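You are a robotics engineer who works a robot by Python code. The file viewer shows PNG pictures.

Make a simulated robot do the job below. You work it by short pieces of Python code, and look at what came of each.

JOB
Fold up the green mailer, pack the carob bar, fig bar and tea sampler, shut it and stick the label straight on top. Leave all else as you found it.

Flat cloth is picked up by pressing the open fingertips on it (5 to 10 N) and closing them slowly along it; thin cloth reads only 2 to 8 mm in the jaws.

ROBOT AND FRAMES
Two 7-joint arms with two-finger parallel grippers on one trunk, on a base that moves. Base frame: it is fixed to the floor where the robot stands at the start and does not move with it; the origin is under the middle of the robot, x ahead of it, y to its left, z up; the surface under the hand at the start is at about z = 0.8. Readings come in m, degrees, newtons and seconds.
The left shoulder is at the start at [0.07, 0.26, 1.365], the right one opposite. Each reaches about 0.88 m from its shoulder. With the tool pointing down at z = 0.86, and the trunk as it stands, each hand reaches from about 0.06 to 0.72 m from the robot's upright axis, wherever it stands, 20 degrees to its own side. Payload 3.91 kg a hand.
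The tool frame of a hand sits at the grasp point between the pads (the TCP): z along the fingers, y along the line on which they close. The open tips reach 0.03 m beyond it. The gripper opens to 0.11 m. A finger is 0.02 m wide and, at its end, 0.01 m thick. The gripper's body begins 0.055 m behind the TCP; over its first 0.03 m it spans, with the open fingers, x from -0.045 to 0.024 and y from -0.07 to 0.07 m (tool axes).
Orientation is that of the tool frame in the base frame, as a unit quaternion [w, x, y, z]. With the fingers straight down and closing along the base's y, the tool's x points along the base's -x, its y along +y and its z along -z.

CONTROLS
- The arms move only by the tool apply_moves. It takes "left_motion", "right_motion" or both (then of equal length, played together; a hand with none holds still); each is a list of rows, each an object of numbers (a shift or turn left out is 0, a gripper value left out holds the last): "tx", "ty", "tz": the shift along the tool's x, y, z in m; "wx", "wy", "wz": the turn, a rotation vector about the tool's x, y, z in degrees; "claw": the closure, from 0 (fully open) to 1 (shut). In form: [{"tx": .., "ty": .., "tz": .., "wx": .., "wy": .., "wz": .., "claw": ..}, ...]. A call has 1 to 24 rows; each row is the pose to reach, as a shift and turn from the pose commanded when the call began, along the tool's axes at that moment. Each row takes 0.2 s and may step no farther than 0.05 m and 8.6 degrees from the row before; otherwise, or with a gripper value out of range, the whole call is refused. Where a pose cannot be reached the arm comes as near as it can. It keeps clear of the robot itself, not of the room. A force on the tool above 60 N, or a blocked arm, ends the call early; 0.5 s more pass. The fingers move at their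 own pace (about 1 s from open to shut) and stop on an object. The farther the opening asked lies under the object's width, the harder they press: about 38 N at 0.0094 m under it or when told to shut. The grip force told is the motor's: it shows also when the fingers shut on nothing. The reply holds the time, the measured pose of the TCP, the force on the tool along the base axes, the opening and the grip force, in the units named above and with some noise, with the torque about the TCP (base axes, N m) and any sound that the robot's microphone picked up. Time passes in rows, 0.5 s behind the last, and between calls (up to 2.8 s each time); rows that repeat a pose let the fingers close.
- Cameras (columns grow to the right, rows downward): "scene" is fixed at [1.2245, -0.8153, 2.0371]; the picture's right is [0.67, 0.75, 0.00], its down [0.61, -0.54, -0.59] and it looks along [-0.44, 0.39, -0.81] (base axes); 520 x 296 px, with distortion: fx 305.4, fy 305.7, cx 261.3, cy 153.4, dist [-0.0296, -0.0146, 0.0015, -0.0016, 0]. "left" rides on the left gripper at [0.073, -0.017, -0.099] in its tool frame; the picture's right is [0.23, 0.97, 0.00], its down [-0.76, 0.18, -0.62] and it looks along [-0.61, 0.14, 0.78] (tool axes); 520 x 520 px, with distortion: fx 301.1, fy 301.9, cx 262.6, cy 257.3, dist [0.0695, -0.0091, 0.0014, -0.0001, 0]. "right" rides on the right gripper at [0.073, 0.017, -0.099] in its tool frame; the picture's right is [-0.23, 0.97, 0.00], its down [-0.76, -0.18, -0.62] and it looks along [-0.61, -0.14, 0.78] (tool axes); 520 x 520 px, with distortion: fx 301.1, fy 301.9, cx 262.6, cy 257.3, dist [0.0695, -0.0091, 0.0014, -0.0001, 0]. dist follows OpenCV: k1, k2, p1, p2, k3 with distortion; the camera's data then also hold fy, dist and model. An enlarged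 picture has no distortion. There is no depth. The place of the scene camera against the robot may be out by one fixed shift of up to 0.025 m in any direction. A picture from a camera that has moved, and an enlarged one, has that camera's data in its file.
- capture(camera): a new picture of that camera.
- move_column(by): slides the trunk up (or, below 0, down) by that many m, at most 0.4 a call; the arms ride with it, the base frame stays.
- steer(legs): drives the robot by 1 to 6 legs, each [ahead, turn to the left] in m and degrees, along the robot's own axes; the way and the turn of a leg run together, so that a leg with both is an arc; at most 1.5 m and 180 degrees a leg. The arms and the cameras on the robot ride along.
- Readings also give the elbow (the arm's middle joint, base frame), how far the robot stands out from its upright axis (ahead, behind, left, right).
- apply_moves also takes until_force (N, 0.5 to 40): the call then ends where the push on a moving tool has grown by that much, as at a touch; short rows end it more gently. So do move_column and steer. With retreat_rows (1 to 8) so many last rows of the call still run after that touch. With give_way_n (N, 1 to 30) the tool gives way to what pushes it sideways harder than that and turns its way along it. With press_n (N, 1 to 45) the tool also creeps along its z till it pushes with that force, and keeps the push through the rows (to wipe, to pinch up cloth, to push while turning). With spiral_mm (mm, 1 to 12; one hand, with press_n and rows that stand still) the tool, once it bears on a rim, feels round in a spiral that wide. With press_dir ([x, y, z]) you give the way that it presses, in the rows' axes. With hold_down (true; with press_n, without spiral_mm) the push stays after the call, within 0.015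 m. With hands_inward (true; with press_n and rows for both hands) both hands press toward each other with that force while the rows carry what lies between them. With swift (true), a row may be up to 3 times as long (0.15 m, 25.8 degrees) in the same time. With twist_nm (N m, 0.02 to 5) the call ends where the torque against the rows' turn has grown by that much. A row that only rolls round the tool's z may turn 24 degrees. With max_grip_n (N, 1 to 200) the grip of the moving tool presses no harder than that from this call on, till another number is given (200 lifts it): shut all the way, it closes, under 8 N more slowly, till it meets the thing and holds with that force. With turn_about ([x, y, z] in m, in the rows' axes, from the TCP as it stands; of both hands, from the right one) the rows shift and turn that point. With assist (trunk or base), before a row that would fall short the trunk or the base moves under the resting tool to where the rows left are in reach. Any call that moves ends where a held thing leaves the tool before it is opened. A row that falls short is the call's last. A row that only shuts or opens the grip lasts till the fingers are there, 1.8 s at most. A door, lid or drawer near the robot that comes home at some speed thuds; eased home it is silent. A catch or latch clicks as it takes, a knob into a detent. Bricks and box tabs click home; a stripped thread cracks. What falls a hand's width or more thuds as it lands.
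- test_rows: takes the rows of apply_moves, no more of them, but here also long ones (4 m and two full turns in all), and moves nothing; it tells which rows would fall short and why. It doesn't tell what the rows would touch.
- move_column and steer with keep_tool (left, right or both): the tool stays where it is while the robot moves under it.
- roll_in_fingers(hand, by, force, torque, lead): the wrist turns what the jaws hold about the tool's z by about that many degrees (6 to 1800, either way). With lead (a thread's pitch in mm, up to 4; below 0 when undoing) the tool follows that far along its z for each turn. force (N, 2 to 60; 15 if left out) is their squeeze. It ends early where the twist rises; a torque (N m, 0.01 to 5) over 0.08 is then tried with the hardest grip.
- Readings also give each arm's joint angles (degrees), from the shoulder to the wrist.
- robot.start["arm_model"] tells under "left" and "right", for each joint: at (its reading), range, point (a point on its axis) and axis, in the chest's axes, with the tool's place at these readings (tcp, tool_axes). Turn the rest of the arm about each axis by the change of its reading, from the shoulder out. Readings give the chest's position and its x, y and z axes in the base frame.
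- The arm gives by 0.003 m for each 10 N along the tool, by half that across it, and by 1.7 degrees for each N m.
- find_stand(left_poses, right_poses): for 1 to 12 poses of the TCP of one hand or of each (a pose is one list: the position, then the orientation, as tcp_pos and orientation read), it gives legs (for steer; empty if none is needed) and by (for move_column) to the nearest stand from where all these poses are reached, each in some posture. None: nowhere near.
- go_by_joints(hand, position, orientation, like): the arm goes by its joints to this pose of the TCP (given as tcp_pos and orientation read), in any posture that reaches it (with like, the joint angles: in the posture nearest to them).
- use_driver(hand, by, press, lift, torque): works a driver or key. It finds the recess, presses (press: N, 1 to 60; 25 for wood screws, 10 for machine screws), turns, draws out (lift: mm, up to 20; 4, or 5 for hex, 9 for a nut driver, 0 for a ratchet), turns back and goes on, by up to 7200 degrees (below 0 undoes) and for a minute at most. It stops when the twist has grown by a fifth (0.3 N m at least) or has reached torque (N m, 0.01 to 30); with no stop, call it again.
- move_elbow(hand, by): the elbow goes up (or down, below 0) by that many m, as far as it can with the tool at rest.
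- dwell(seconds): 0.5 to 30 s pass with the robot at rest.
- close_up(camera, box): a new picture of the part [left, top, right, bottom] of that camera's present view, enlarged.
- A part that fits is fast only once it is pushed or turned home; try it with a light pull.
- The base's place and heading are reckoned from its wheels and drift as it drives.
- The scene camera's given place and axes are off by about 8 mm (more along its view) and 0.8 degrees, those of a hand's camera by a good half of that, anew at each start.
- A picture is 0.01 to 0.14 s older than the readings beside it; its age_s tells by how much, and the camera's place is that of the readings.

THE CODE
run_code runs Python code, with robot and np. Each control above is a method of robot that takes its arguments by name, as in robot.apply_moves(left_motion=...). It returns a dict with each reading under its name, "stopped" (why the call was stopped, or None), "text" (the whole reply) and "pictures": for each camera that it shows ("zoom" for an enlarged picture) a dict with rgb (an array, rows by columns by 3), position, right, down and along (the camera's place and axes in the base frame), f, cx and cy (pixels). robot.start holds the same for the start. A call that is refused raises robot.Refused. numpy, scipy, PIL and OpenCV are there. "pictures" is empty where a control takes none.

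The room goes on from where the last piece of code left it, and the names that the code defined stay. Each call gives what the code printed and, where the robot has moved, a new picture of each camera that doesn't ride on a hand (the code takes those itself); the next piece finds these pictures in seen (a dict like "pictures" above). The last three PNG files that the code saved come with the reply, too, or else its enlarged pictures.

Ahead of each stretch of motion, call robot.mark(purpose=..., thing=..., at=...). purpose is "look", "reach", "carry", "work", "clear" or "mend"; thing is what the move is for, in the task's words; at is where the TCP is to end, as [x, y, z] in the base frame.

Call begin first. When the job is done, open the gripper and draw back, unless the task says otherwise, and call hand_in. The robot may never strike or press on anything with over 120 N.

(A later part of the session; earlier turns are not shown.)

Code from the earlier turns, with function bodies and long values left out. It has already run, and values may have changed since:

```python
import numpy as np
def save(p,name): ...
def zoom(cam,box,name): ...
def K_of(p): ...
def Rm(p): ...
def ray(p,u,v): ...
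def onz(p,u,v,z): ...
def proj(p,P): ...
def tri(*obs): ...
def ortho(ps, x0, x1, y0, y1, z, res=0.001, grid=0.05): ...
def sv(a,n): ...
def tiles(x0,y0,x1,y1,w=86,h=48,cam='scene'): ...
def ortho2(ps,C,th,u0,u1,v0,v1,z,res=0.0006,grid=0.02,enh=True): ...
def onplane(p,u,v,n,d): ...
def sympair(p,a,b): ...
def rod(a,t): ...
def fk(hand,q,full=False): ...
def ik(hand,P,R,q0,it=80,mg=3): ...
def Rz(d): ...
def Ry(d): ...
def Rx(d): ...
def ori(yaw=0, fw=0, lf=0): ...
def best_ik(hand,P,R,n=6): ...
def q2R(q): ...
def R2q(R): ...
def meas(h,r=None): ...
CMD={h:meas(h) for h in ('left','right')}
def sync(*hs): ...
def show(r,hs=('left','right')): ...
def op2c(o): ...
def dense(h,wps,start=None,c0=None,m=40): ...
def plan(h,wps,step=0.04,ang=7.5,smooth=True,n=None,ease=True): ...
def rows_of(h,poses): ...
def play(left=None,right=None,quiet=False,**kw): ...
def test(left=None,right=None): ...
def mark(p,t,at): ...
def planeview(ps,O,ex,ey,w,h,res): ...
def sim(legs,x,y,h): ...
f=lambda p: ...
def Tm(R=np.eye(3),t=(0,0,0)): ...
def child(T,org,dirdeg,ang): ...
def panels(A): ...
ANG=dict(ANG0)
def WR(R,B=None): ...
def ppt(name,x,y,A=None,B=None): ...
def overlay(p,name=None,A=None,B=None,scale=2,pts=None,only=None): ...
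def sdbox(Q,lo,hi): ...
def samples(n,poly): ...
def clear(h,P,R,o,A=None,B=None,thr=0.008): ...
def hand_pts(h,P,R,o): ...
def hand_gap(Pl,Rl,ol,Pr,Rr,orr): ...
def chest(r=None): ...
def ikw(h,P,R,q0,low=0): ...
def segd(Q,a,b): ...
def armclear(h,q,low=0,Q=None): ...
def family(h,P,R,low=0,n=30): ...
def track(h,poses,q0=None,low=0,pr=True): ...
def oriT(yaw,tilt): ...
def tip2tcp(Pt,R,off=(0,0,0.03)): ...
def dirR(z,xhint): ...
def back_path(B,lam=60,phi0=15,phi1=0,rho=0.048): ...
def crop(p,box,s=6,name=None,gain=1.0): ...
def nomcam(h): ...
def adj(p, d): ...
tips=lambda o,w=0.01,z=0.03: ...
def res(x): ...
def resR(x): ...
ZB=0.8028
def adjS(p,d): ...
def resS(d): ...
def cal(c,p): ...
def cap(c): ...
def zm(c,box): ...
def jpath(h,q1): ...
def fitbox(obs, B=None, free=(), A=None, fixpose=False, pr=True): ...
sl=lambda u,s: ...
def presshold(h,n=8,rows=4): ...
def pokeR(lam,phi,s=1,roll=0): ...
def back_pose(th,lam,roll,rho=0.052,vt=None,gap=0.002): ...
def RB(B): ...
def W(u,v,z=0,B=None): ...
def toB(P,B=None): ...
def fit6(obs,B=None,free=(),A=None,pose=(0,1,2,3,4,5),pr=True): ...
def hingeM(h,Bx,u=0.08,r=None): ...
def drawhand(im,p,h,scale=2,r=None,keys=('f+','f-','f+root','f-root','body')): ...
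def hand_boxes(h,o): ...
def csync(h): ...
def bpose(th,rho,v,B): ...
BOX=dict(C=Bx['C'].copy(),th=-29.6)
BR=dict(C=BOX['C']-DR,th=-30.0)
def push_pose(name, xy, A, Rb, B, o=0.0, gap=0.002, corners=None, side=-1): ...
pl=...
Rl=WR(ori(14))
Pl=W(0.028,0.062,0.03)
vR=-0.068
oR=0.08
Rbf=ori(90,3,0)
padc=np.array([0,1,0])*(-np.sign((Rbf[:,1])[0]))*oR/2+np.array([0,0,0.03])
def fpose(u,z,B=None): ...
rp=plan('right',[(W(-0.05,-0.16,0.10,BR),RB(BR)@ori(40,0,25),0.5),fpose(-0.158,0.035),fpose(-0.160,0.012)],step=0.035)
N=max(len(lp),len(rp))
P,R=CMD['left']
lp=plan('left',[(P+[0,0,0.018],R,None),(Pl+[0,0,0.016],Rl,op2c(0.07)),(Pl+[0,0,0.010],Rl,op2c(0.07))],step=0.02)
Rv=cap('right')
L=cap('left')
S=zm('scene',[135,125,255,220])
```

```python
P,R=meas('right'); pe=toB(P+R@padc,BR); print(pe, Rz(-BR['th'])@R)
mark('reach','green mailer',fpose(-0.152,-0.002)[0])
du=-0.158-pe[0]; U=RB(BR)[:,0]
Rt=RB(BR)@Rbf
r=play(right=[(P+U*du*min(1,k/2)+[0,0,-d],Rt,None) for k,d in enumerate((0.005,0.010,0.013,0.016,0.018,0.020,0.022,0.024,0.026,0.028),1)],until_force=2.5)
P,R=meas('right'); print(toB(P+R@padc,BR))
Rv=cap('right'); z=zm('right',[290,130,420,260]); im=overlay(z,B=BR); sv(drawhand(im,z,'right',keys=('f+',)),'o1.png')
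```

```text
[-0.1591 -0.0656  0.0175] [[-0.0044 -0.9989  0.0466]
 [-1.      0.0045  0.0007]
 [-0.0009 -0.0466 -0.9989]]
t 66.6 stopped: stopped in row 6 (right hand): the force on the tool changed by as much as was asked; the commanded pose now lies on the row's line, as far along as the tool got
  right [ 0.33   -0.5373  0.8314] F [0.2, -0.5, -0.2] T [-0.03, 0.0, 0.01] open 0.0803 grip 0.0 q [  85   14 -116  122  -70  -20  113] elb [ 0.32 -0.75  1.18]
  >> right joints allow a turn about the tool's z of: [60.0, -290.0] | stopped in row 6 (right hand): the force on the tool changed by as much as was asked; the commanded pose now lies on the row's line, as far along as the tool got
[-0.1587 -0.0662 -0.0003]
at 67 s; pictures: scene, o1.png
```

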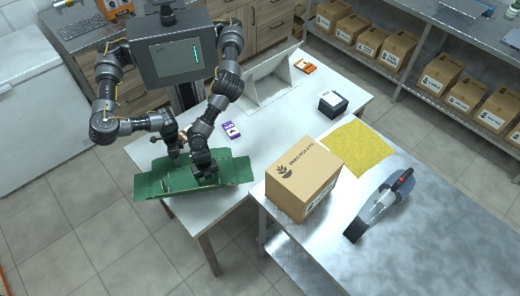

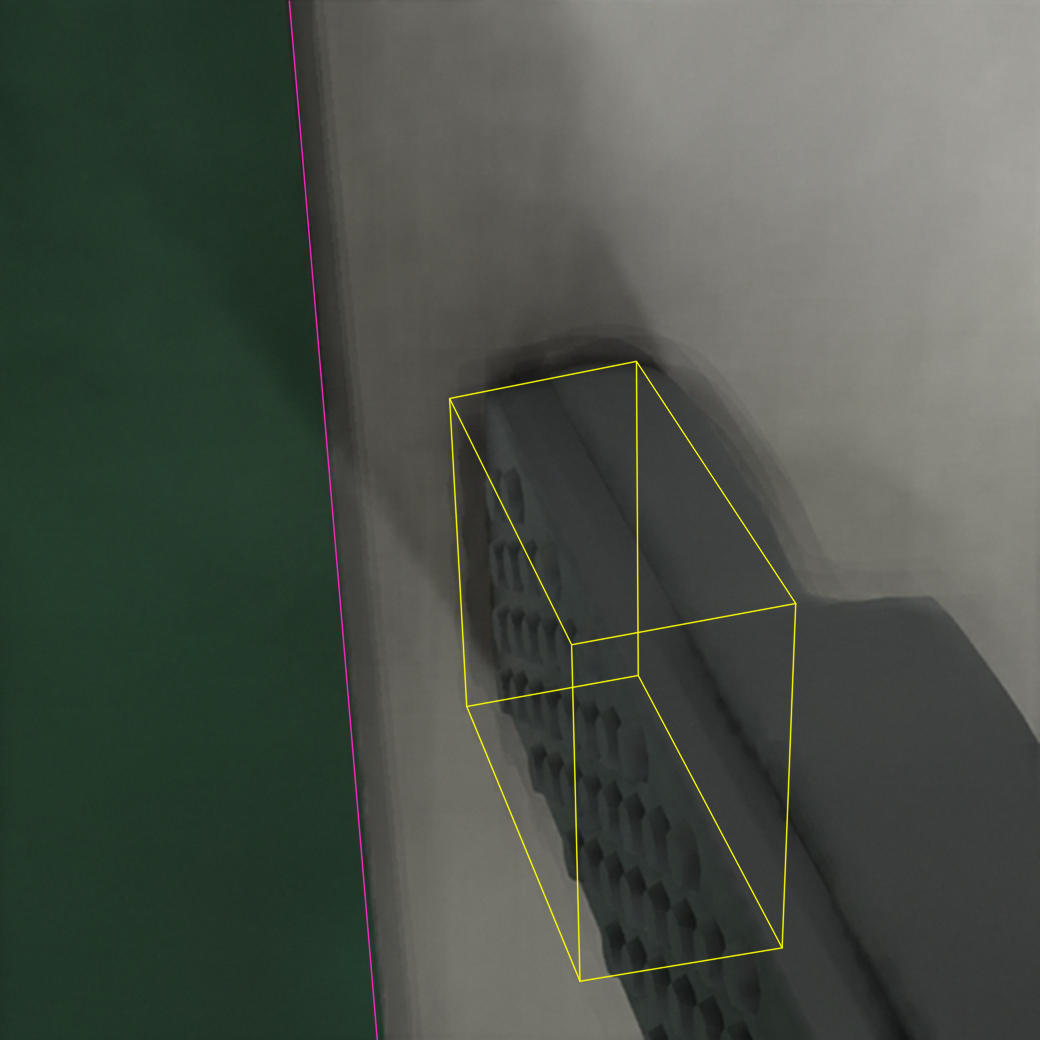

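```python
P,R=CMD['right']
mark('work','green mailer',fpose(-0.14,0.04)[0])
r=play(right=[(P+U*d+[0,0,-0.0007],R,None) for d in (0.003,0.006,0.008,0.010,0.012,0.014,0.016)],until_force=5)
P,R=meas('right'); print(toB(P+R@padc,BR)); F=np.array(r['right_contact_force']); print(F@RB(BR))
```

```text
t 67.8 stopped: stopped in row 4 (right hand): the force on the tool changed by as much as was asked; the commanded pose now lies on the row's line, as far along as the tool got
  right [ 0.3333 -0.5398  0.832 ] F [0.3, -0.2, 1.5] T [0.0, 0.03, -0.01] open 0.0804 grip 0.1 q [  85   14 -115  121  -70  -20  112] elb [ 0.31 -0.75  1.18]
  >> right joints allow a turn about the tool's z of: [60.0, -290.0] | stopped in row 4 (right hand): the force on the tool changed by as much as was asked; the commanded pose now lies on the row's line, as far along as the tool got
[-0.1545 -0.0666  0.0002]
[ 0.3598 -0.0232  1.5   ]
at 68 s; pictures: scene
```

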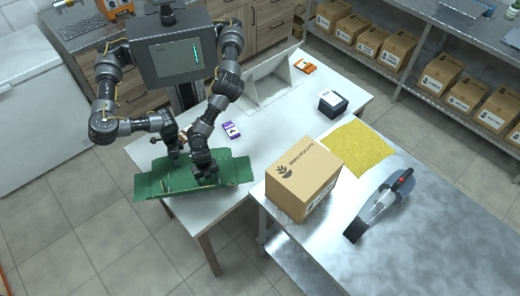

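```python
P,R=CMD['right']; pd=(R.T@U).tolist()
seq=[(P,R,None)]*5+[(P+U*(0.072-np.sqrt(0.072**2-z*z))+[0,0,z],R,None) for z in (0.001,0.003,0.006,0.010,0.014,0.018,0.022)]
r=play(right=seq,press_n=9,press_dir=pd,hold_down=True)
P,R=meas('right'); print(toB(P+R@padc,BR)); F=np.array(r['right_contact_force']); print(F@RB(BR))
Rv=cap('right'); overlay(Rv,'o1.png',A=dict(ANG,F=18),B=BR)
```

```text
t 70.5 stopped: None
  right [ 0.3413 -0.5457  0.8506] F [-7.1, -0.9, -2.8] T [-0.03, 0.16, 0.18] open 0.0811 grip 3.1 q [  88   15 -114  122  -71  -17  111] elb [ 0.31 -0.75  1.2 ]
  >> right joints allow a turn about the tool's z of: [60.0, -280.0]
[-0.1447 -0.0681  0.0189]
[-5.6988 -4.3294 -2.8   ]
at 71 s; pictures: scene, o1.png
```

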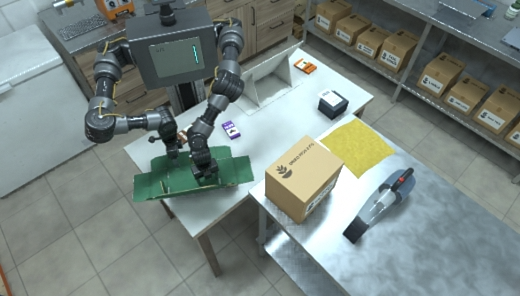

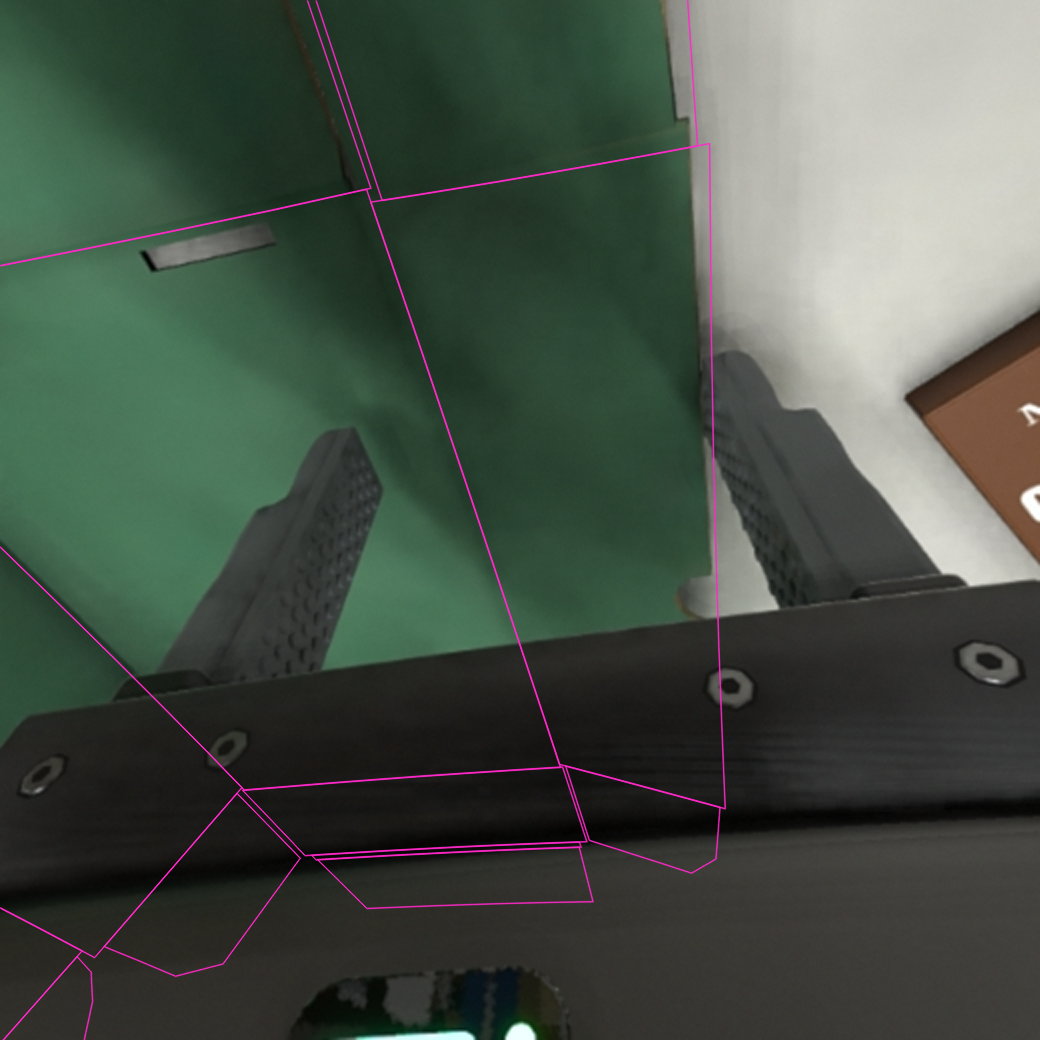

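```python
sync('left'); r=presshold('left',29,2); show(r,['right'])
sync('right'); P,R=CMD['right']; pd=(R.T@U).tolist()
th0_=np.arcsin(0.020/0.072)
seq=[]
for th in (20,25,31,37,43,49,54):
    a=np.radians(th); seq.append((P+U*0.072*(np.cos(th0_)-np.cos(a))+[0,0,0.072*(np.sin(a)-np.sin(th0_))-0.004*(th-16)/38],R,None))
r=play(right=seq,press_n=7.5,press_dir=pd)
P,R=meas('right'); print(toB(P+R@padc,BR)); F=np.array(r['right_contact_force']); print(F@RB(BR))
Rv=cap('right'); overlay(Rv,'o1.png',A=dict(ANG,F=55),B=BR); S=zm('scene',[135,125,255,220]); overlay(S,'o2.png',A=dict(ANG,F=55)); L=cap('left'); overlay(L,'o3.png',A=dict(ANG,F=55))
```

```text
t 71.3 stopped: None
  left [ 0.5287 -0.4999  0.8322] F [1.0, 0.8, 28.4] T [0.01, -0.18, 0.15] open 0.0703 grip 0.1 q [  96  -14 -138   70  -43   21 -172] elb [ 0.49 -0.31  1.24]
  >> left joints allow a turn about the tool's z of: [0.0, -360.0]
t 71.3 stopped: None
  right [ 0.3419 -0.5468  0.8519] F [-9.1, 1.3, -1.7] T [-0.04, 0.22, 0.16] open 0.0813 grip 4.3 q [  88   15 -114  121  -71  -17  111] elb [ 0.31 -0.76  1.2 ]
  >> left joints allow a turn about the tool's z of: [0.0, -360.0]
t 73.1 stopped: None
  right [ 0.3638 -0.5572  0.8882] F [-0.2, 0.0, -1.2] T [-0.01, -0.02, -0.03] open 0.0804 grip 0.1 q [  92   17 -111  121  -72  -12  110] elb [ 0.31 -0.77  1.23]
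  >> right joints allow a turn about the tool's z of: [60.0, -280.0]
[-0.1193 -0.0663  0.0563]
[-0.1732 -0.1    -1.2   ]
at 73 s; pictures: scene, o1.png, o2.png, o3.png
```

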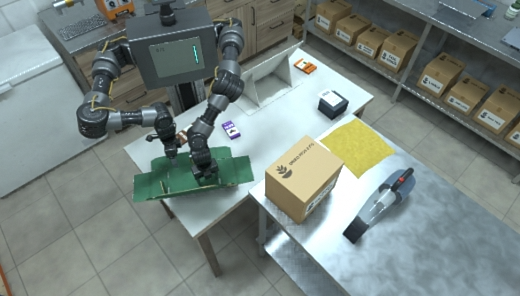

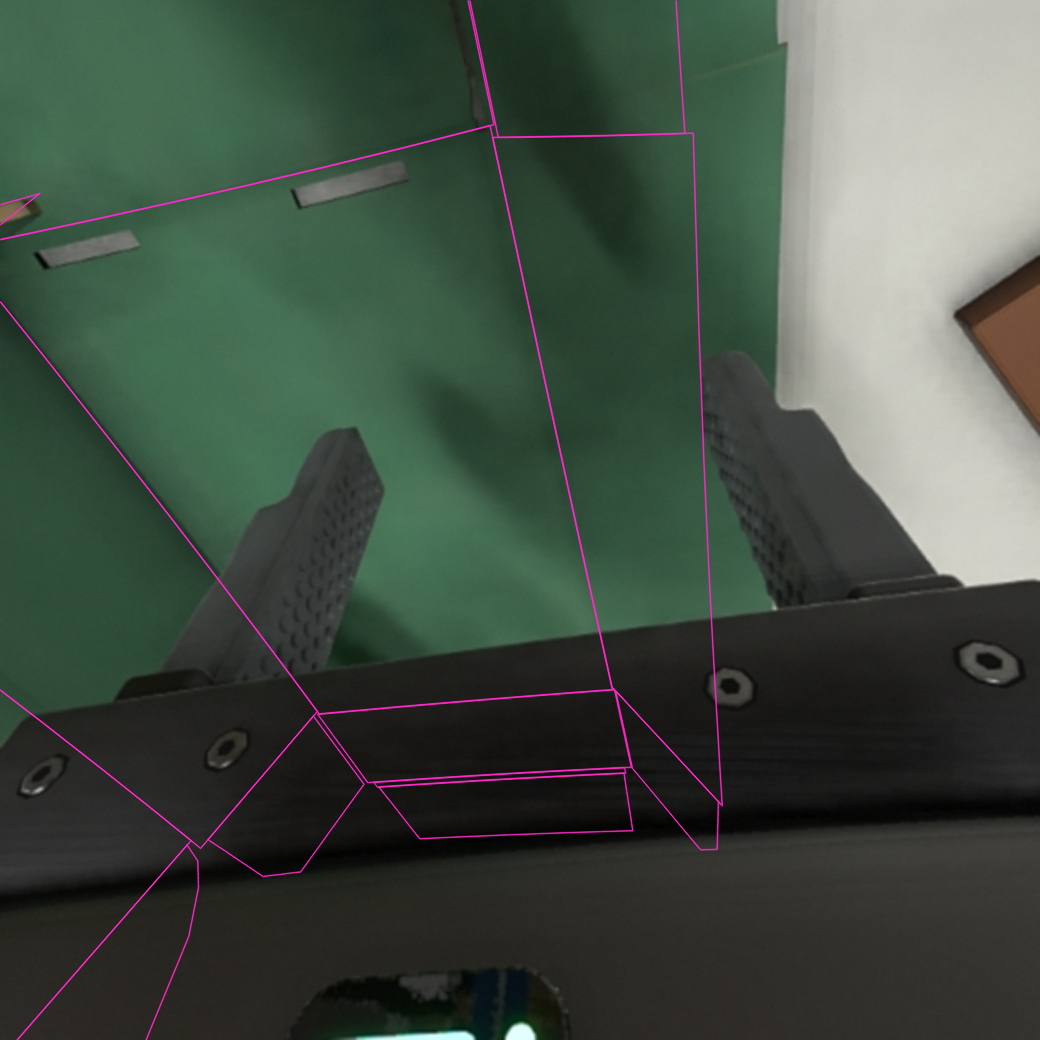

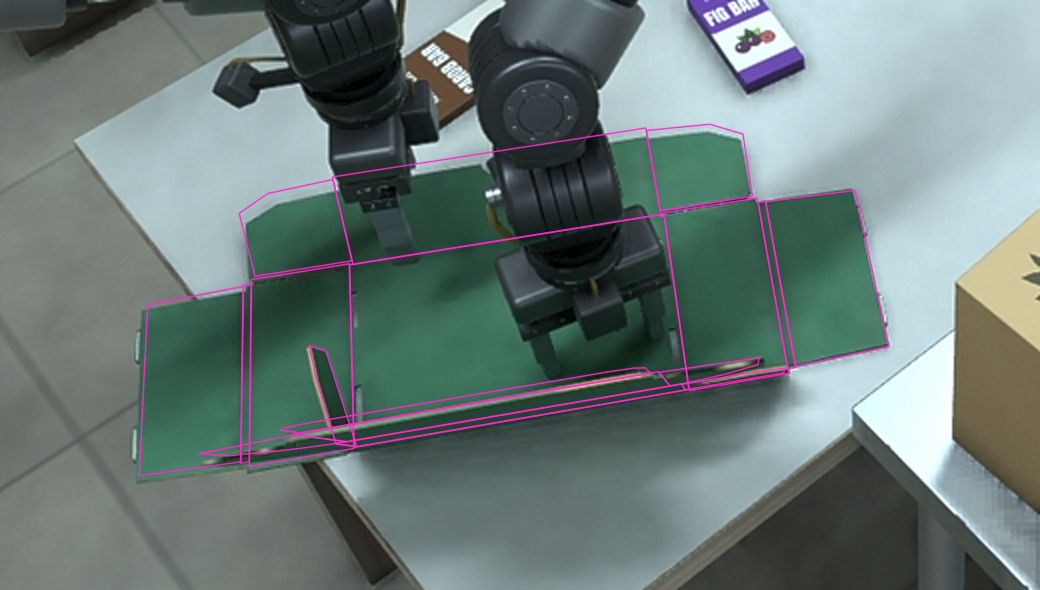

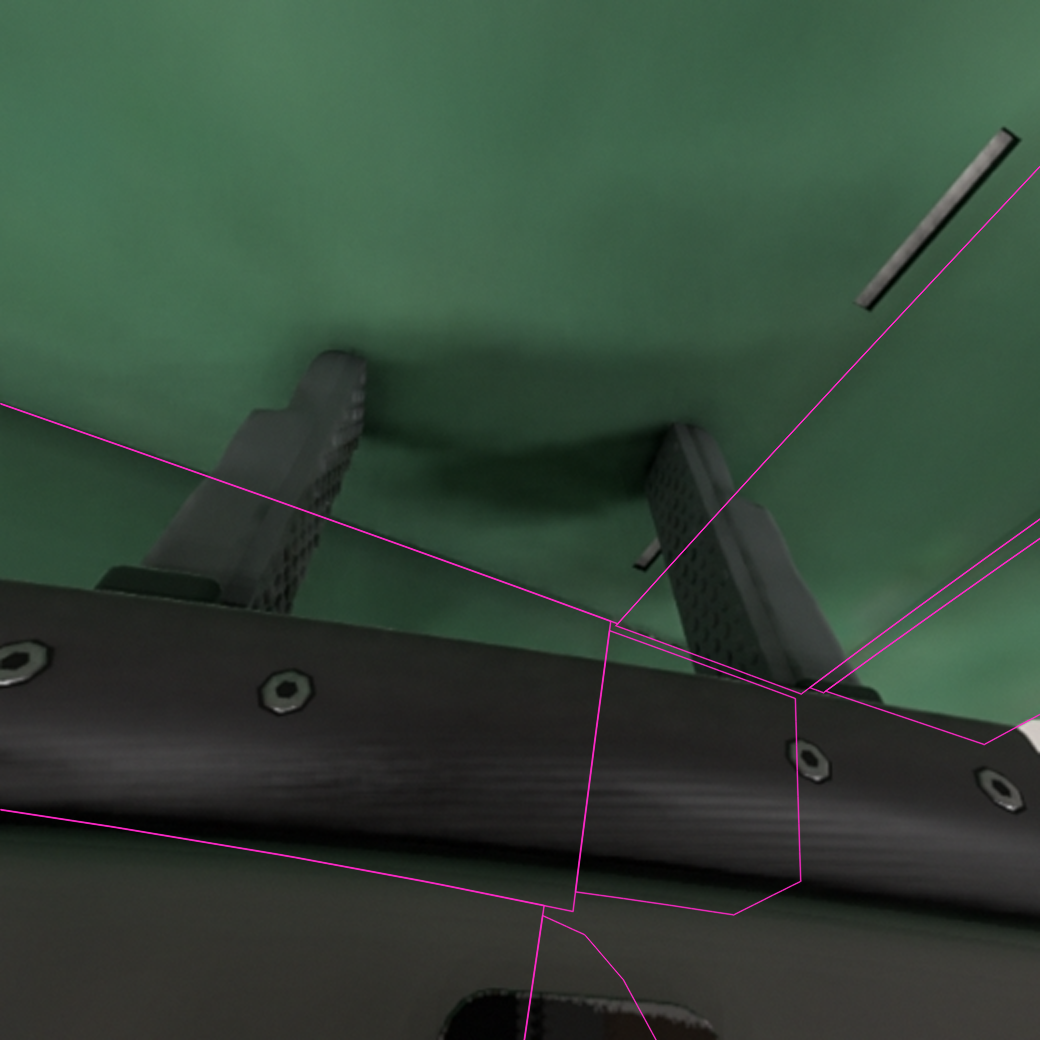

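```python
obr=[(Rv,'base',sl(-0.058,-1),(203,85.5)),(Rv,'base',sl(-0.026,-1),(147.5,99.5)),(Rv,'base',sl(0.026,-1),(68,119.5)),(Rv,'base',sl(0.058,-1),(19.5,130.5)),(Rv,'F',(0.072,0.119),(393.5,21.5))]
Br,Ar=fit6(obr,B=BR,free=('F',),A=dict(ANG,F=25),pose=(0,1,3))
overlay(Rv,'o1.png',A=Ar,B=Br); overlay(S,'o2.png',A=Ar)
```

```text
box [ 0.4658 -0.5384  0.7998] th -27.9 pitch 0.0 roll 0.0 {'F': 22.0} res [-1.3 -2.5  0.3 -1.  -1.5  1.   0.1  2.1  1.6  1.3]
at 73 s; pictures: o1.png, o2.png
```

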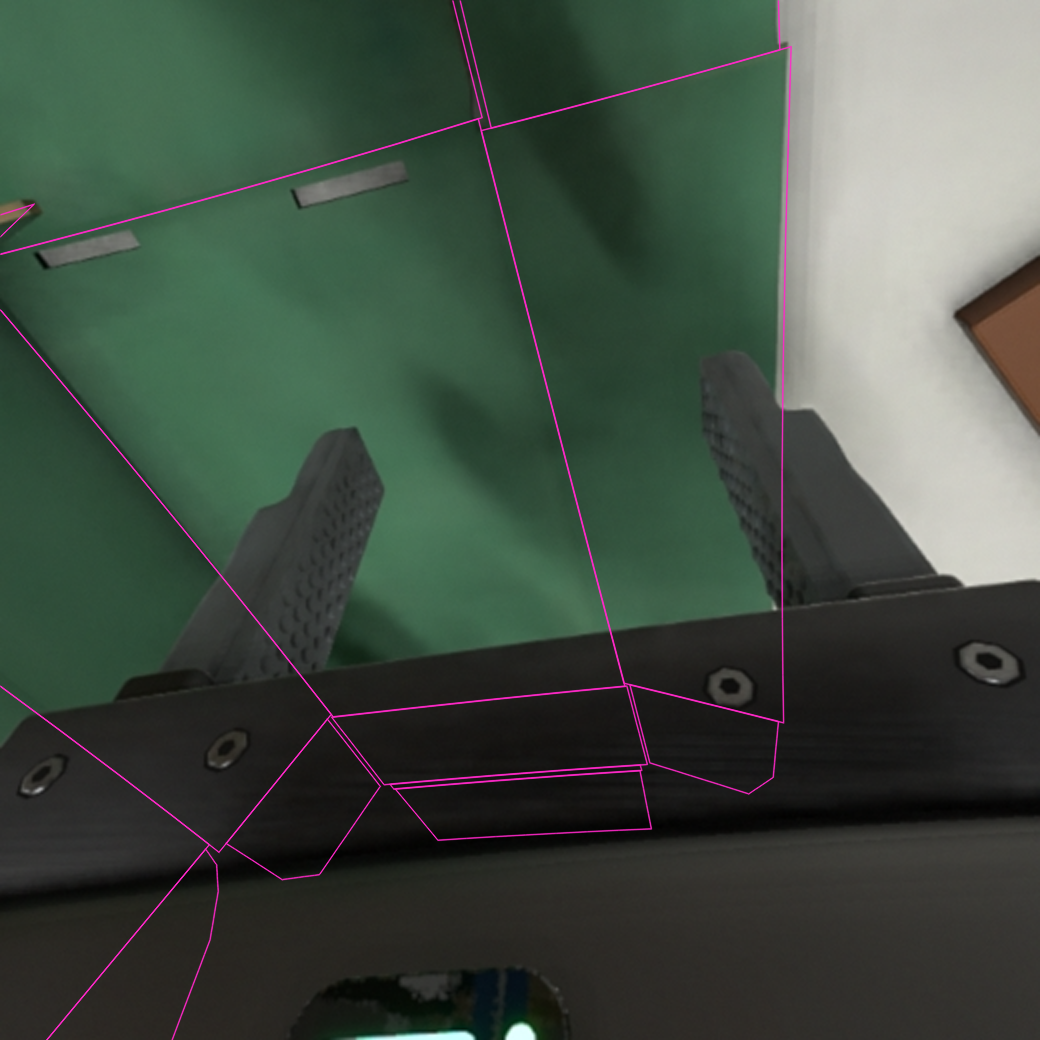

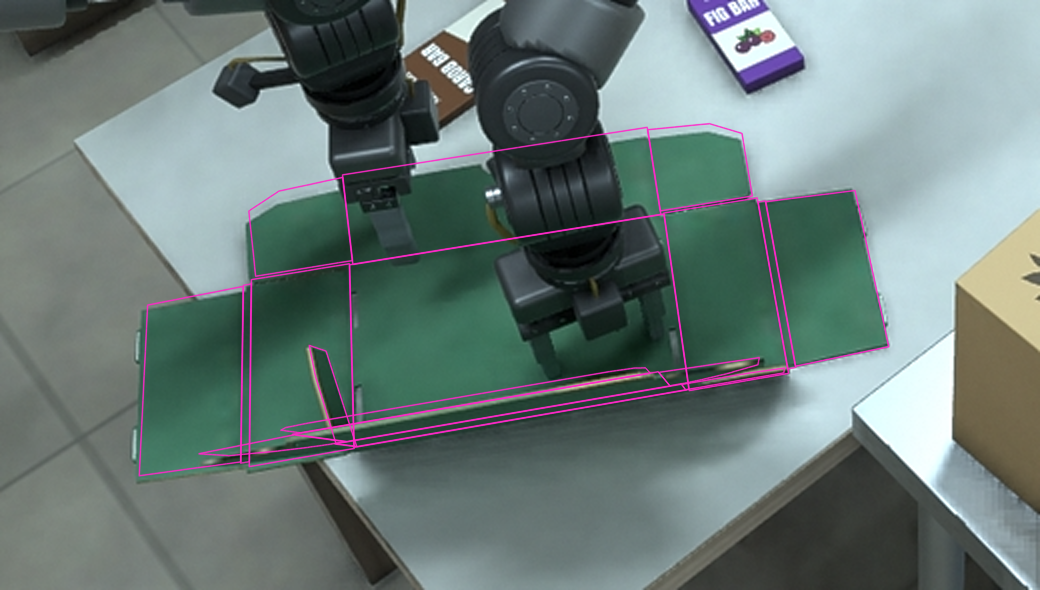

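```python
BR=dict(C=np.array([0.4668,-0.539,0.8012]),th=-28.6); BOX=dict(C=BOX['C']+[0.001,0,0],th=-28.7); U=RB(BR)[:,0]; vR=-0.063
sync('right')
mark('mend','green mailer',fpose(-0.154,0.004)[0])
pl=plan('right',[fpose(-0.150,0.048),fpose(-0.160,0.025),fpose(-0.156,0.005)],step=0.025)
r=play(right=pl); sync('right'); P,R=CMD['right']; pe=toB(P+R@padc,BR); print(pe)
mark('work','green mailer',fpose(-0.12,0.04)[0])
pd=(R.T@U).tolist(); u0=-0.150
seq=[(P+U*(u0-pe[0]),R,None)]*4; th0_=np.radians(18)
for th in (21,25,30,35,40,45,50,55):
    a=np.radians(th); seq.append((P+U*(u0-pe[0]+0.072*(np.cos(th0_)-np.cos(a)))+[0,0,0.072*(np.sin(a)-np.sin(th0_))*0.9],R,None))
r=play(right=seq,press_n=9,press_dir=pd)
P,R=meas('right'); print(toB(P+R@padc,BR)); F=np.array(r['right_contact_force']); print(F@RB(BR))
Rv=cap('right'); overlay(Rv,'o1.png',A=dict(ANG,F=58),B=BR)
```

```text
t 75.2 stopped: None
  right [ 0.3333 -0.5374  0.8372] F [0.4, -0.7, -0.4] T [0.01, -0.03, 0.0] open 0.0804 grip 0.1 q [  87   13 -118  121  -68  -20  112] elb [ 0.32 -0.74  1.2 ]
  >> right joints allow a turn about the tool's z of: [60.0, -290.0]
[-0.1562 -0.0625  0.0038]
t 78.1 stopped: None
  right [ 0.3556 -0.5482  0.87  ] F [-8.8, 3.4, -0.1] T [0.05, 0.21, 0.05] open 0.0817 grip 4.1 q [  91   15 -115  120  -69  -13  109] elb [ 0.32 -0.76  1.23]
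  >> right joints allow a turn about the tool's z of: [60.0, -280.0]
[-0.1319 -0.0615  0.0371]
[-9.3538 -1.2273 -0.1   ]
at 78 s; pictures: scene, o1.png
```

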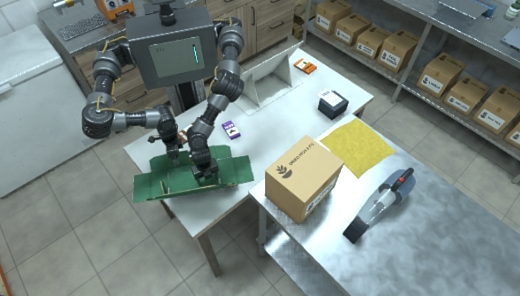

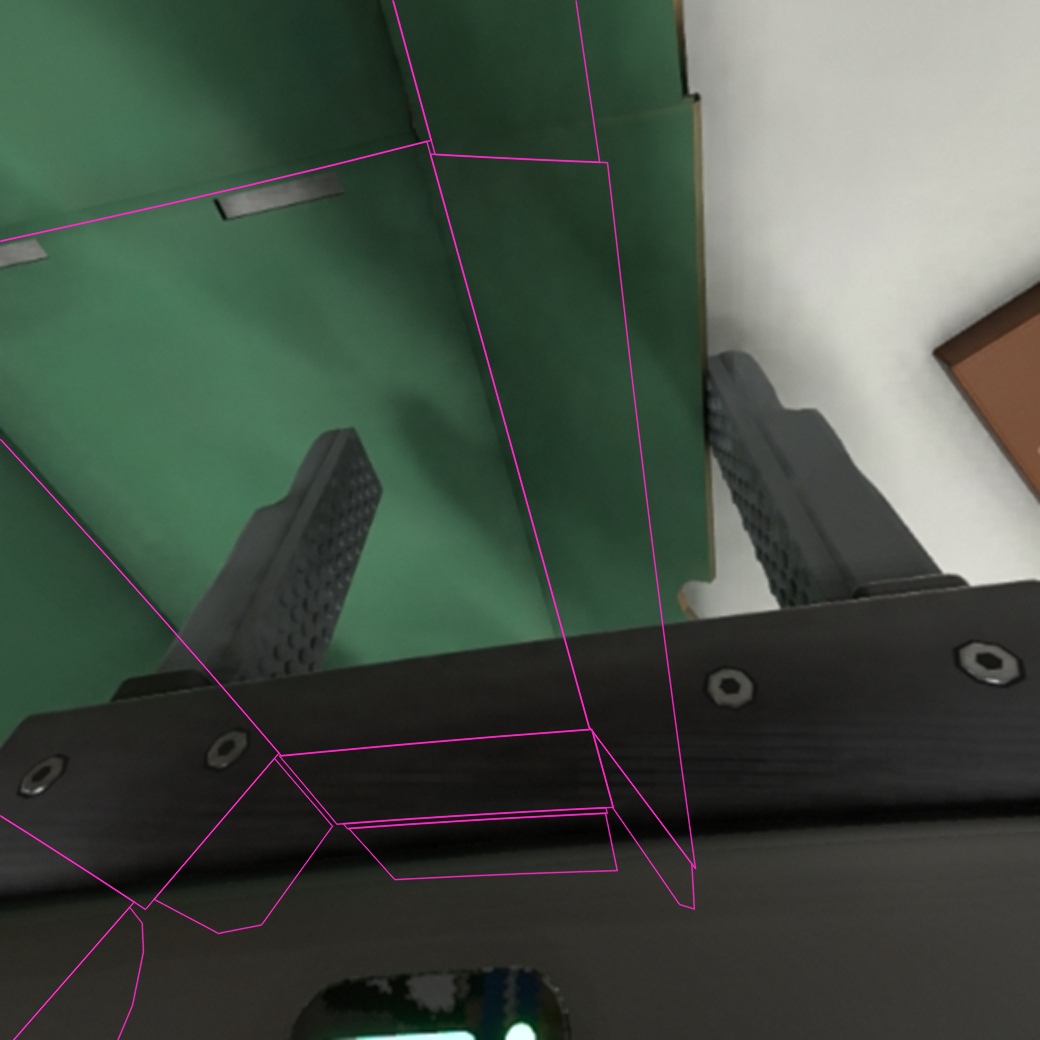

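```python
obr=[(Rv,'base',sl(-0.058,-1),(170.5,90.5)),(Rv,'base',sl(-0.026,-1),(110,104.5)),(Rv,'base',sl(0.026,-1),(21,124.5)),(Rv,'F',(0.072,0.119),(346,47)),(Rv,'F',(0.072,0.010),(354,289)),(Rv,'base',(-0.08,-0.12),(208,68))]
Br,Ar=fit6(obr,B=BR,free=('F',),A=dict(ANG,F=40),pose=(0,1,3))
P,R=meas('right'); pe=toB(P+R@padc,Br); print(pe); a0=np.radians(Ar['F']); print('edge',-0.08-0.072*np.cos(a0),0.072*np.sin(a0))
```

```text
box [ 0.4659 -0.5403  0.8012] th -27.8 pitch 0.0 roll 0.0 {'F': 41.4} res [-2.6 -1.3 -1.7 -0.2 -3.3  1.5  0.9  0.2  5.2  5.7  0.9  0.1]
[-0.1325 -0.0581  0.0371]
edge -0.13404292808385582 0.04757480345858707
at 78 s; pictures: none, as the robot has not moved
```

```python
BR=dict(C=np.array([0.4665,-0.5400,0.8012]),th=-28.0); U=RB(BR)[:,0]
sync('right'); P,R=CMD['right']; pe=toB(P+R@padc,BR); print(pe)
def padpath(th):
    a=np.radians(th)
    if th<=90: return np.array([-0.08-0.072*np.cos(a)-0.002*np.sin(a),0,0.072*np.sin(a)-0.0105])
    return np.array([-0.08-0.0615*np.cos(a)-0.002*np.sin(a),0,0.0615*np.sin(a)-0.002*np.cos(a)])
p0=padpath(41.4); print(p0)
ths=(45,52,60,68,77,86,95,104,113,122,130,136,140)
seq=[(P+RB(BR)@(padpath(th)-p0-np.array([0.002,0,0])*np.clip((th-60)/60,0,1)),R,None) for th in ths]
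test(right=seq)
mark('work','green mailer',seq[-1][0])
r=play(right=seq); show(r,['left'])
P1,R1_=meas('right'); pe=toB(P1+R1_@padc,BR); print(pe,np.degrees(np.arctan2(pe[2],-0.08-pe[0]))); print(hingeM('right',BR,-0.08))
Rv=cap('right'); overlay(Rv,'o1.png',A=dict(ANG,F=138),B=BR); S=zm('scene',[135,125,255,220]); overlay(S,'o2.png',A=dict(ANG,F=138))
```

```text
[-0.1327 -0.0591  0.0371]
[-0.1353  0.      0.0371]
TEST 13 rows: every row is in reach
t 81.0 stopped: None
  right [ 0.4447 -0.5954  0.8763] F [-5.3, 1.8, 5.5] T [0.21, 0.35, 0.02] open 0.0809 grip 2.5 q [  92   17 -113  100  -67   -4   88] elb [ 0.31 -0.77  1.23]
  >> right joints allow a turn about the tool's z of: [80.0, -150.0]
t 81.0 stopped: None
  left [ 0.5287 -0.5008  0.8333] F [1.4, 0.2, 28.7] T [0.03, -0.15, 0.36] open 0.0703 grip 0.1 q [  95  -14 -138   70  -43   21 -172] elb [ 0.49 -0.31  1.24]
  >> right joints allow a turn about the tool's z of: [80.0, -150.0]
[-0.0319 -0.0589  0.0434] 137.9675391850225
(np.float64(-0.48446467935444915), array([ 5.5247,  0.8989, -5.5   ]))
at 81 s; pictures: scene, o1.png, o2.png
```

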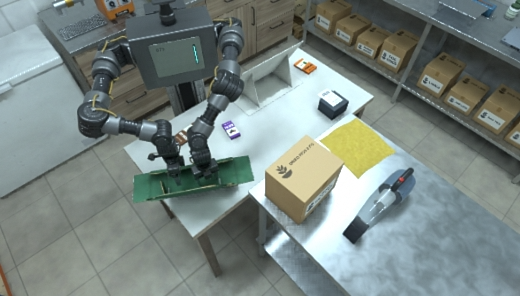

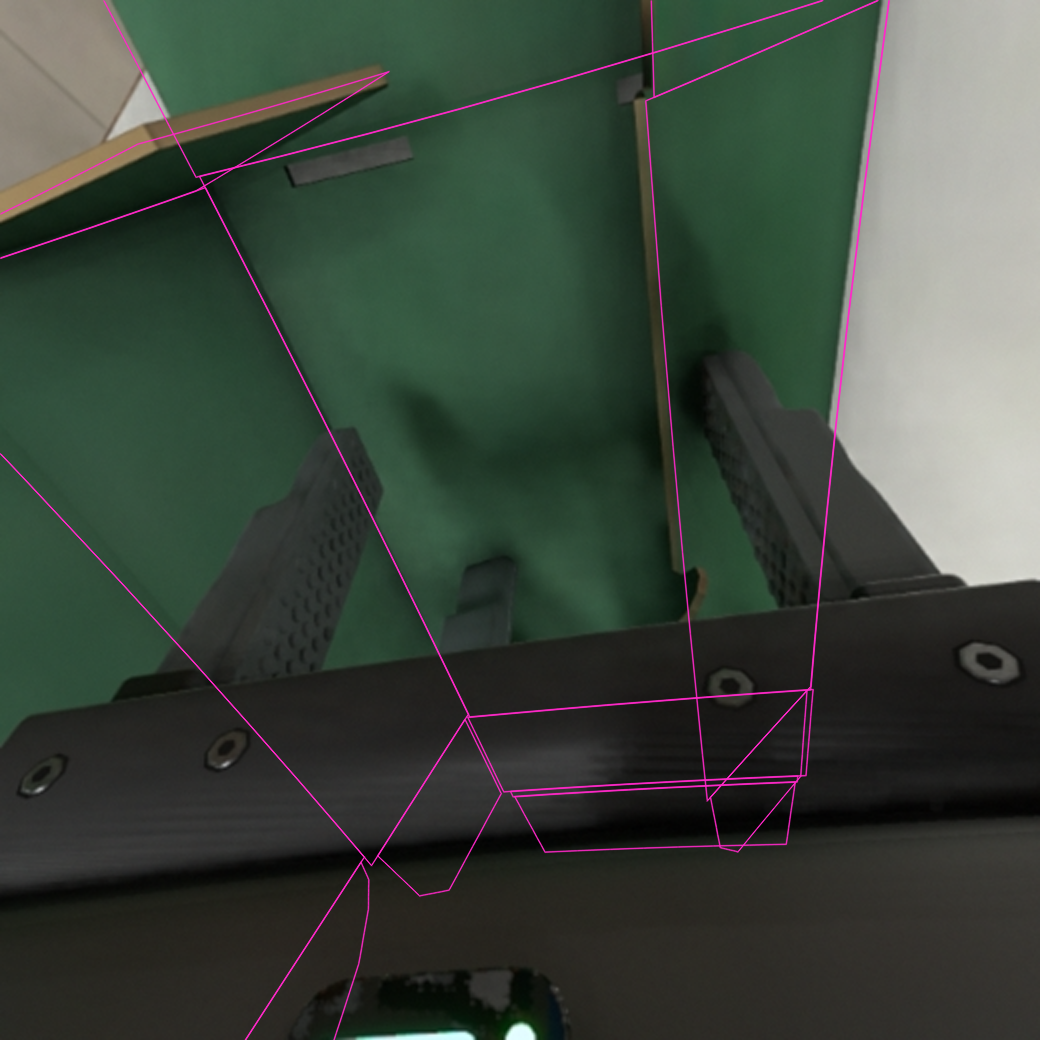

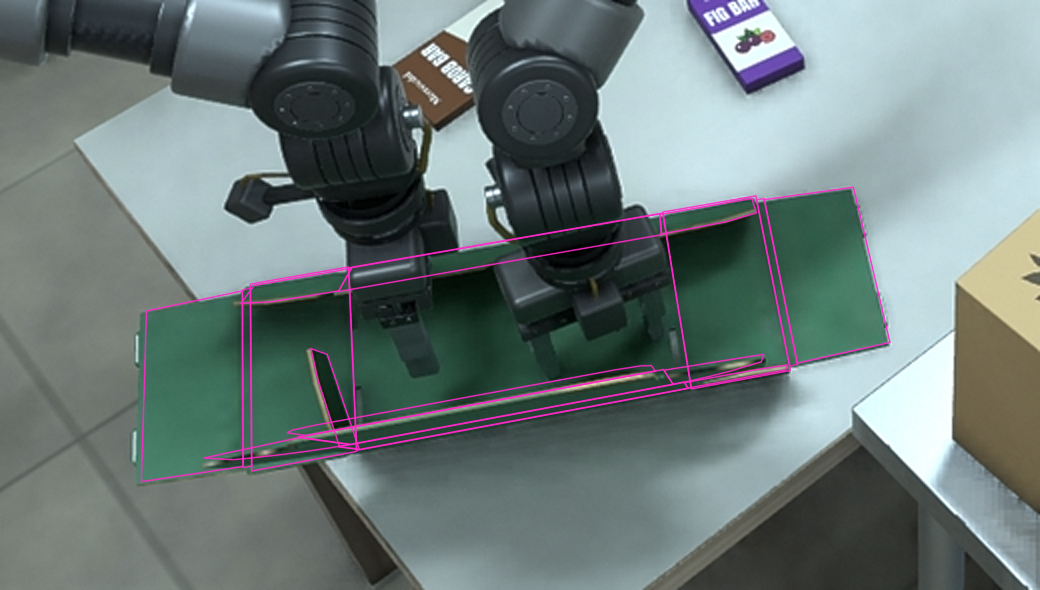

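```python
BR=dict(C=np.array([0.4672,-0.5400,0.8012]),th=-28.0)
csync('right'); P,R=CMD['right']; p0=padpath(139); Rv90=RB(BR)@ori(90)
wps=[(P+RB(BR)@(padpath(t)-p0+[0,0,0.003]),R,None) for t in (125,110,95)]
wps+=[(W(-0.058,-0.075,0.108,BR),Rv90,op2c(0.08)),(W(-0.075,-0.12,0.118,BR),Rv90,op2c(0.05)),(W(-0.104,-0.16,0.108,BR),Rv90,0.95),(W(-0.108,-0.172,0.066,BR),Rv90,1.)]
pl=plan('right',wps,step=0.022)
for P,R,c in pl: print(toB(P,BR),clear('right',P,R,0.11*(1-c),dict(ANG,F=90),B=BR,thr=0.003))
mark('reach','green mailer',pl[-1][0])
r=play(right=pl)
Rv=cap('right'); overlay(Rv,'o1.png',A=dict(ANG,F=88),B=BR); S=zm('scene',[135,125,255,220]); overlay(S,'o2.png',A=dict(ANG,F=88))
```

```text
[-0.0008 -0.0593  0.0831] []
[-0.0183 -0.0593  0.0928] []
[-0.0375 -0.0609  0.097 ] ['f+/F -4']
[-0.0534 -0.0714  0.1057] []
[-0.0646 -0.0849  0.1118] []
[-0.0699 -0.1053  0.1166] []
[-0.0776 -0.1243  0.1179] []
[-0.0914 -0.1429  0.1151] []
[-0.1028 -0.1578  0.1096] []
[-0.1064 -0.1657  0.0985] []
[-0.1081 -0.171   0.0764] []
[-0.108 -0.172  0.066] []
  !! off by right [ 0.0014 -0.0027 -0.0008]
t 84.1 stopped: None
  right [ 0.2925 -0.6439  0.8664] F [-0.5, 0.2, 0.0] T [0.0, 0.02, 0.05] open 0.0001 grip 29.0 q [  91   34 -117  129  -69  -16   97] elb [ 0.23 -0.85  1.22]
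  >> right joints allow a turn about the tool's z of: [70.0, -270.0]
at 84 s; pictures: scene, o1.png, o2.png
```

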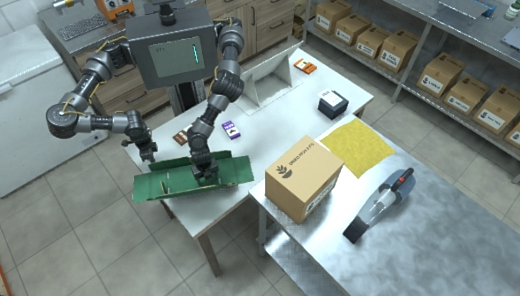

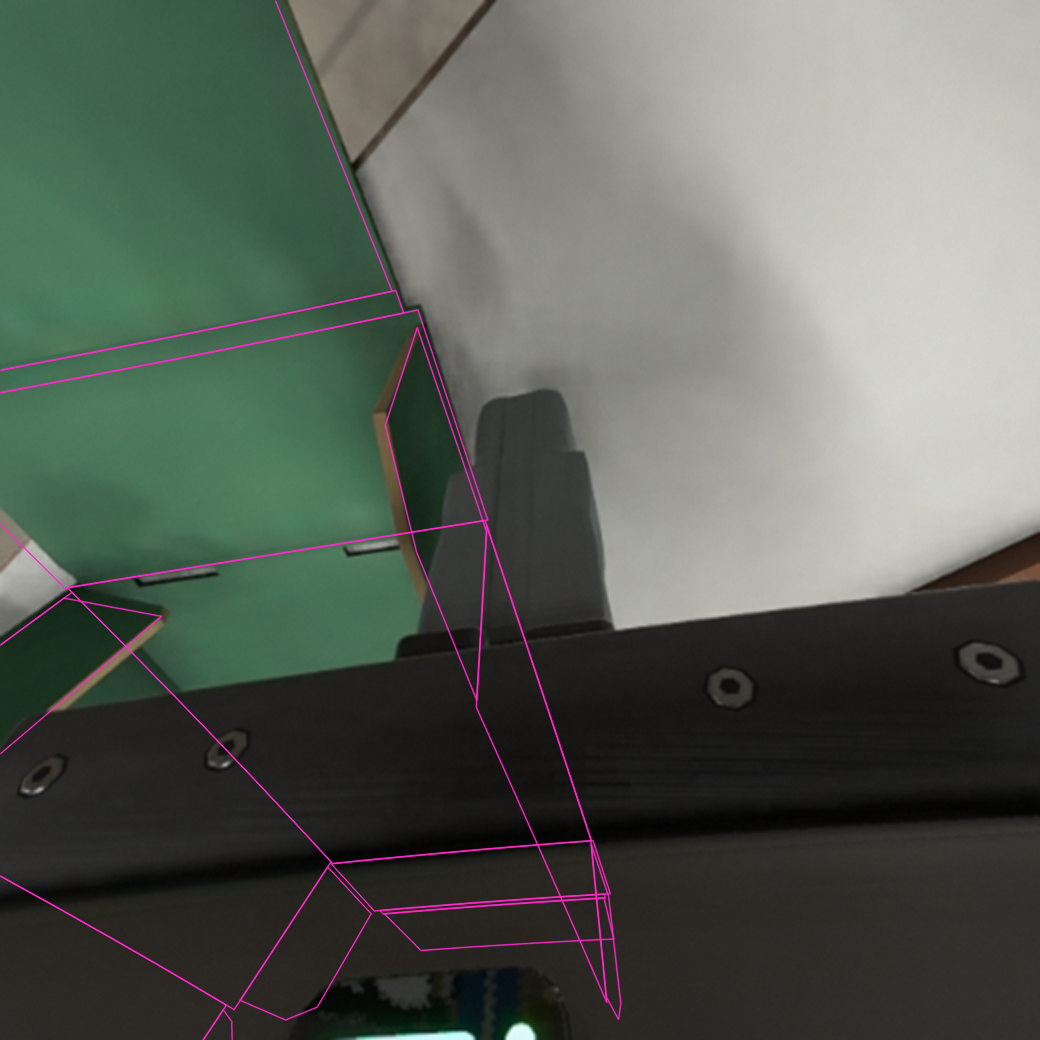

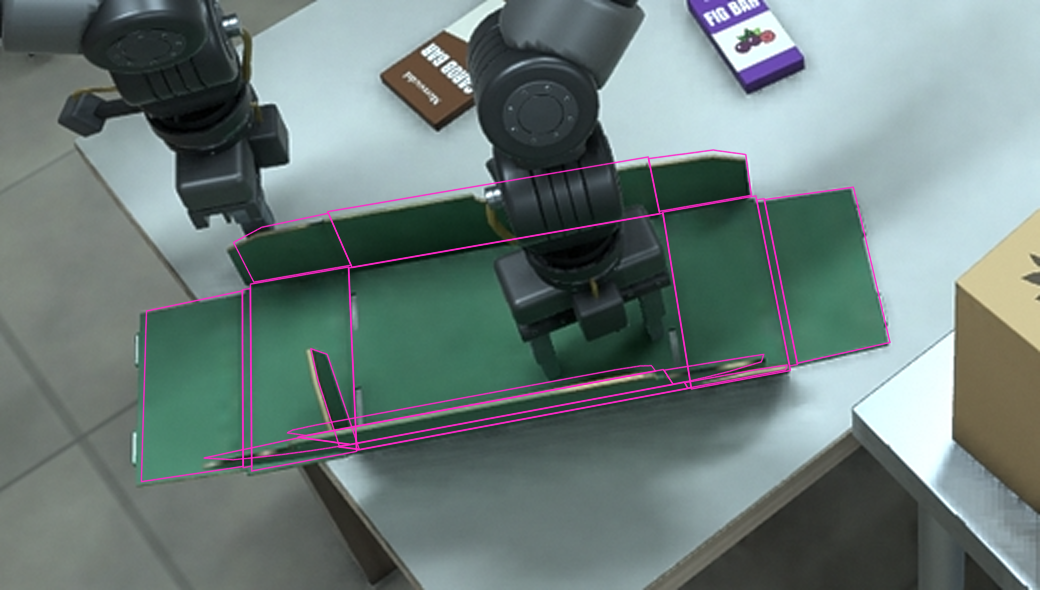

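```python
ANG.update(F=89.5,B=63); BOX=dict(C=np.array([0.4705,-0.5398,ZB]),th=-28.2)
sync('right')
Rb=ori(90); cs=[(x,y,0.03) for x in (-0.01,0.01) for y in (-0.011,0.011)]
es=(0,14,30,46,62,78,94,108,120,129)
arc=[push_pose('eFR',(0.053,-0.034),dict(ANG,eFR=e),Rb,BR,corners=cs,gap=0.001) for e in es]
for e,(P,R,c) in zip(es,arc): print(e,toB(P+R[:,2]*0.03,BR),clear('right',P,R,0,dict(ANG,eFR=e),B=BR,thr=0.003),'gap %.3f'%hand_gap(*meas('left'),0.07,P,R,0))
```

```text
0 [-0.0923 -0.172   0.0339] ['f-/eFR 2', 'f-root/eFR -3'] gap 0.135
14 [-0.0811 -0.1738  0.034 ] ['f-/eFR 2', 'f-root/eFR -3'] gap 0.136
30 [-0.0672 -0.1727  0.0341] ['f-/eFR 2', 'f-root/eFR -2'] gap 0.134
46 [-0.0532 -0.1672  0.0342] ['f-/eFR 2', 'f-root/eFR -1'] gap 0.128
62 [-0.0405 -0.1571  0.0343] ['f-/eFR 2', 'f-root/eFR -0'] gap 0.118
78 [-0.0312 -0.1428  0.0344] ['f-/eFR 1', 'f-root/eFR 1'] gap 0.104
94 [-0.0266 -0.127   0.0345] ['f+/eFR 1', 'f+root/eFR 1', 'f-/eFR 2', 'f-root/eFR 2'] gap 0.088
108 [-0.0256 -0.1159  0.0345] ['f+/eFR 2', 'f+root/eFR 0'] gap 0.077
120 [-0.0268 -0.1056  0.0345] ['f+/eFR 2', 'f+root/eFR -0'] gap 0.067
129 [-0.0292 -0.0978  0.0344] ['f+/eFR 2', 'f+root/eFR -0'] gap 0.059
at 84 s; pictures: none, as the robot has not moved
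```

```python
arc=[push_pose('eFR',(0.053,-0.034),dict(ANG,eFR=e),Rb,BR,corners=cs,gap=g) for e,g in zip((0,14,30,46,62,78,94,108,120,128,128),(.006,.005,.004,.003,.002,.001,.001,.002,.002,.002,.002))]
mark('work','green mailer',arc[-1][0])
r=play(right=arc)
Rv=cap('right'); overlay(Rv,'o1.png',A=dict(ANG,eFR=128),B=BR)
```

```text
!! off by right [-0.0109 -0.0066  0.002 ]
t 86.8 stopped: None
  right [ 0.3846 -0.6212  0.8677] F [-31.0, -18.2, 15.7] T [-0.5, 0.82, -0.04] open 0.0001 grip 28.4 q [  90   23 -113  108  -71   -5   89] elb [ 0.28 -0.8   1.22]
  >> right joints allow a turn about the tool's z of: [80.0, -270.0]
at 87 s; pictures: scene, o1.png
```

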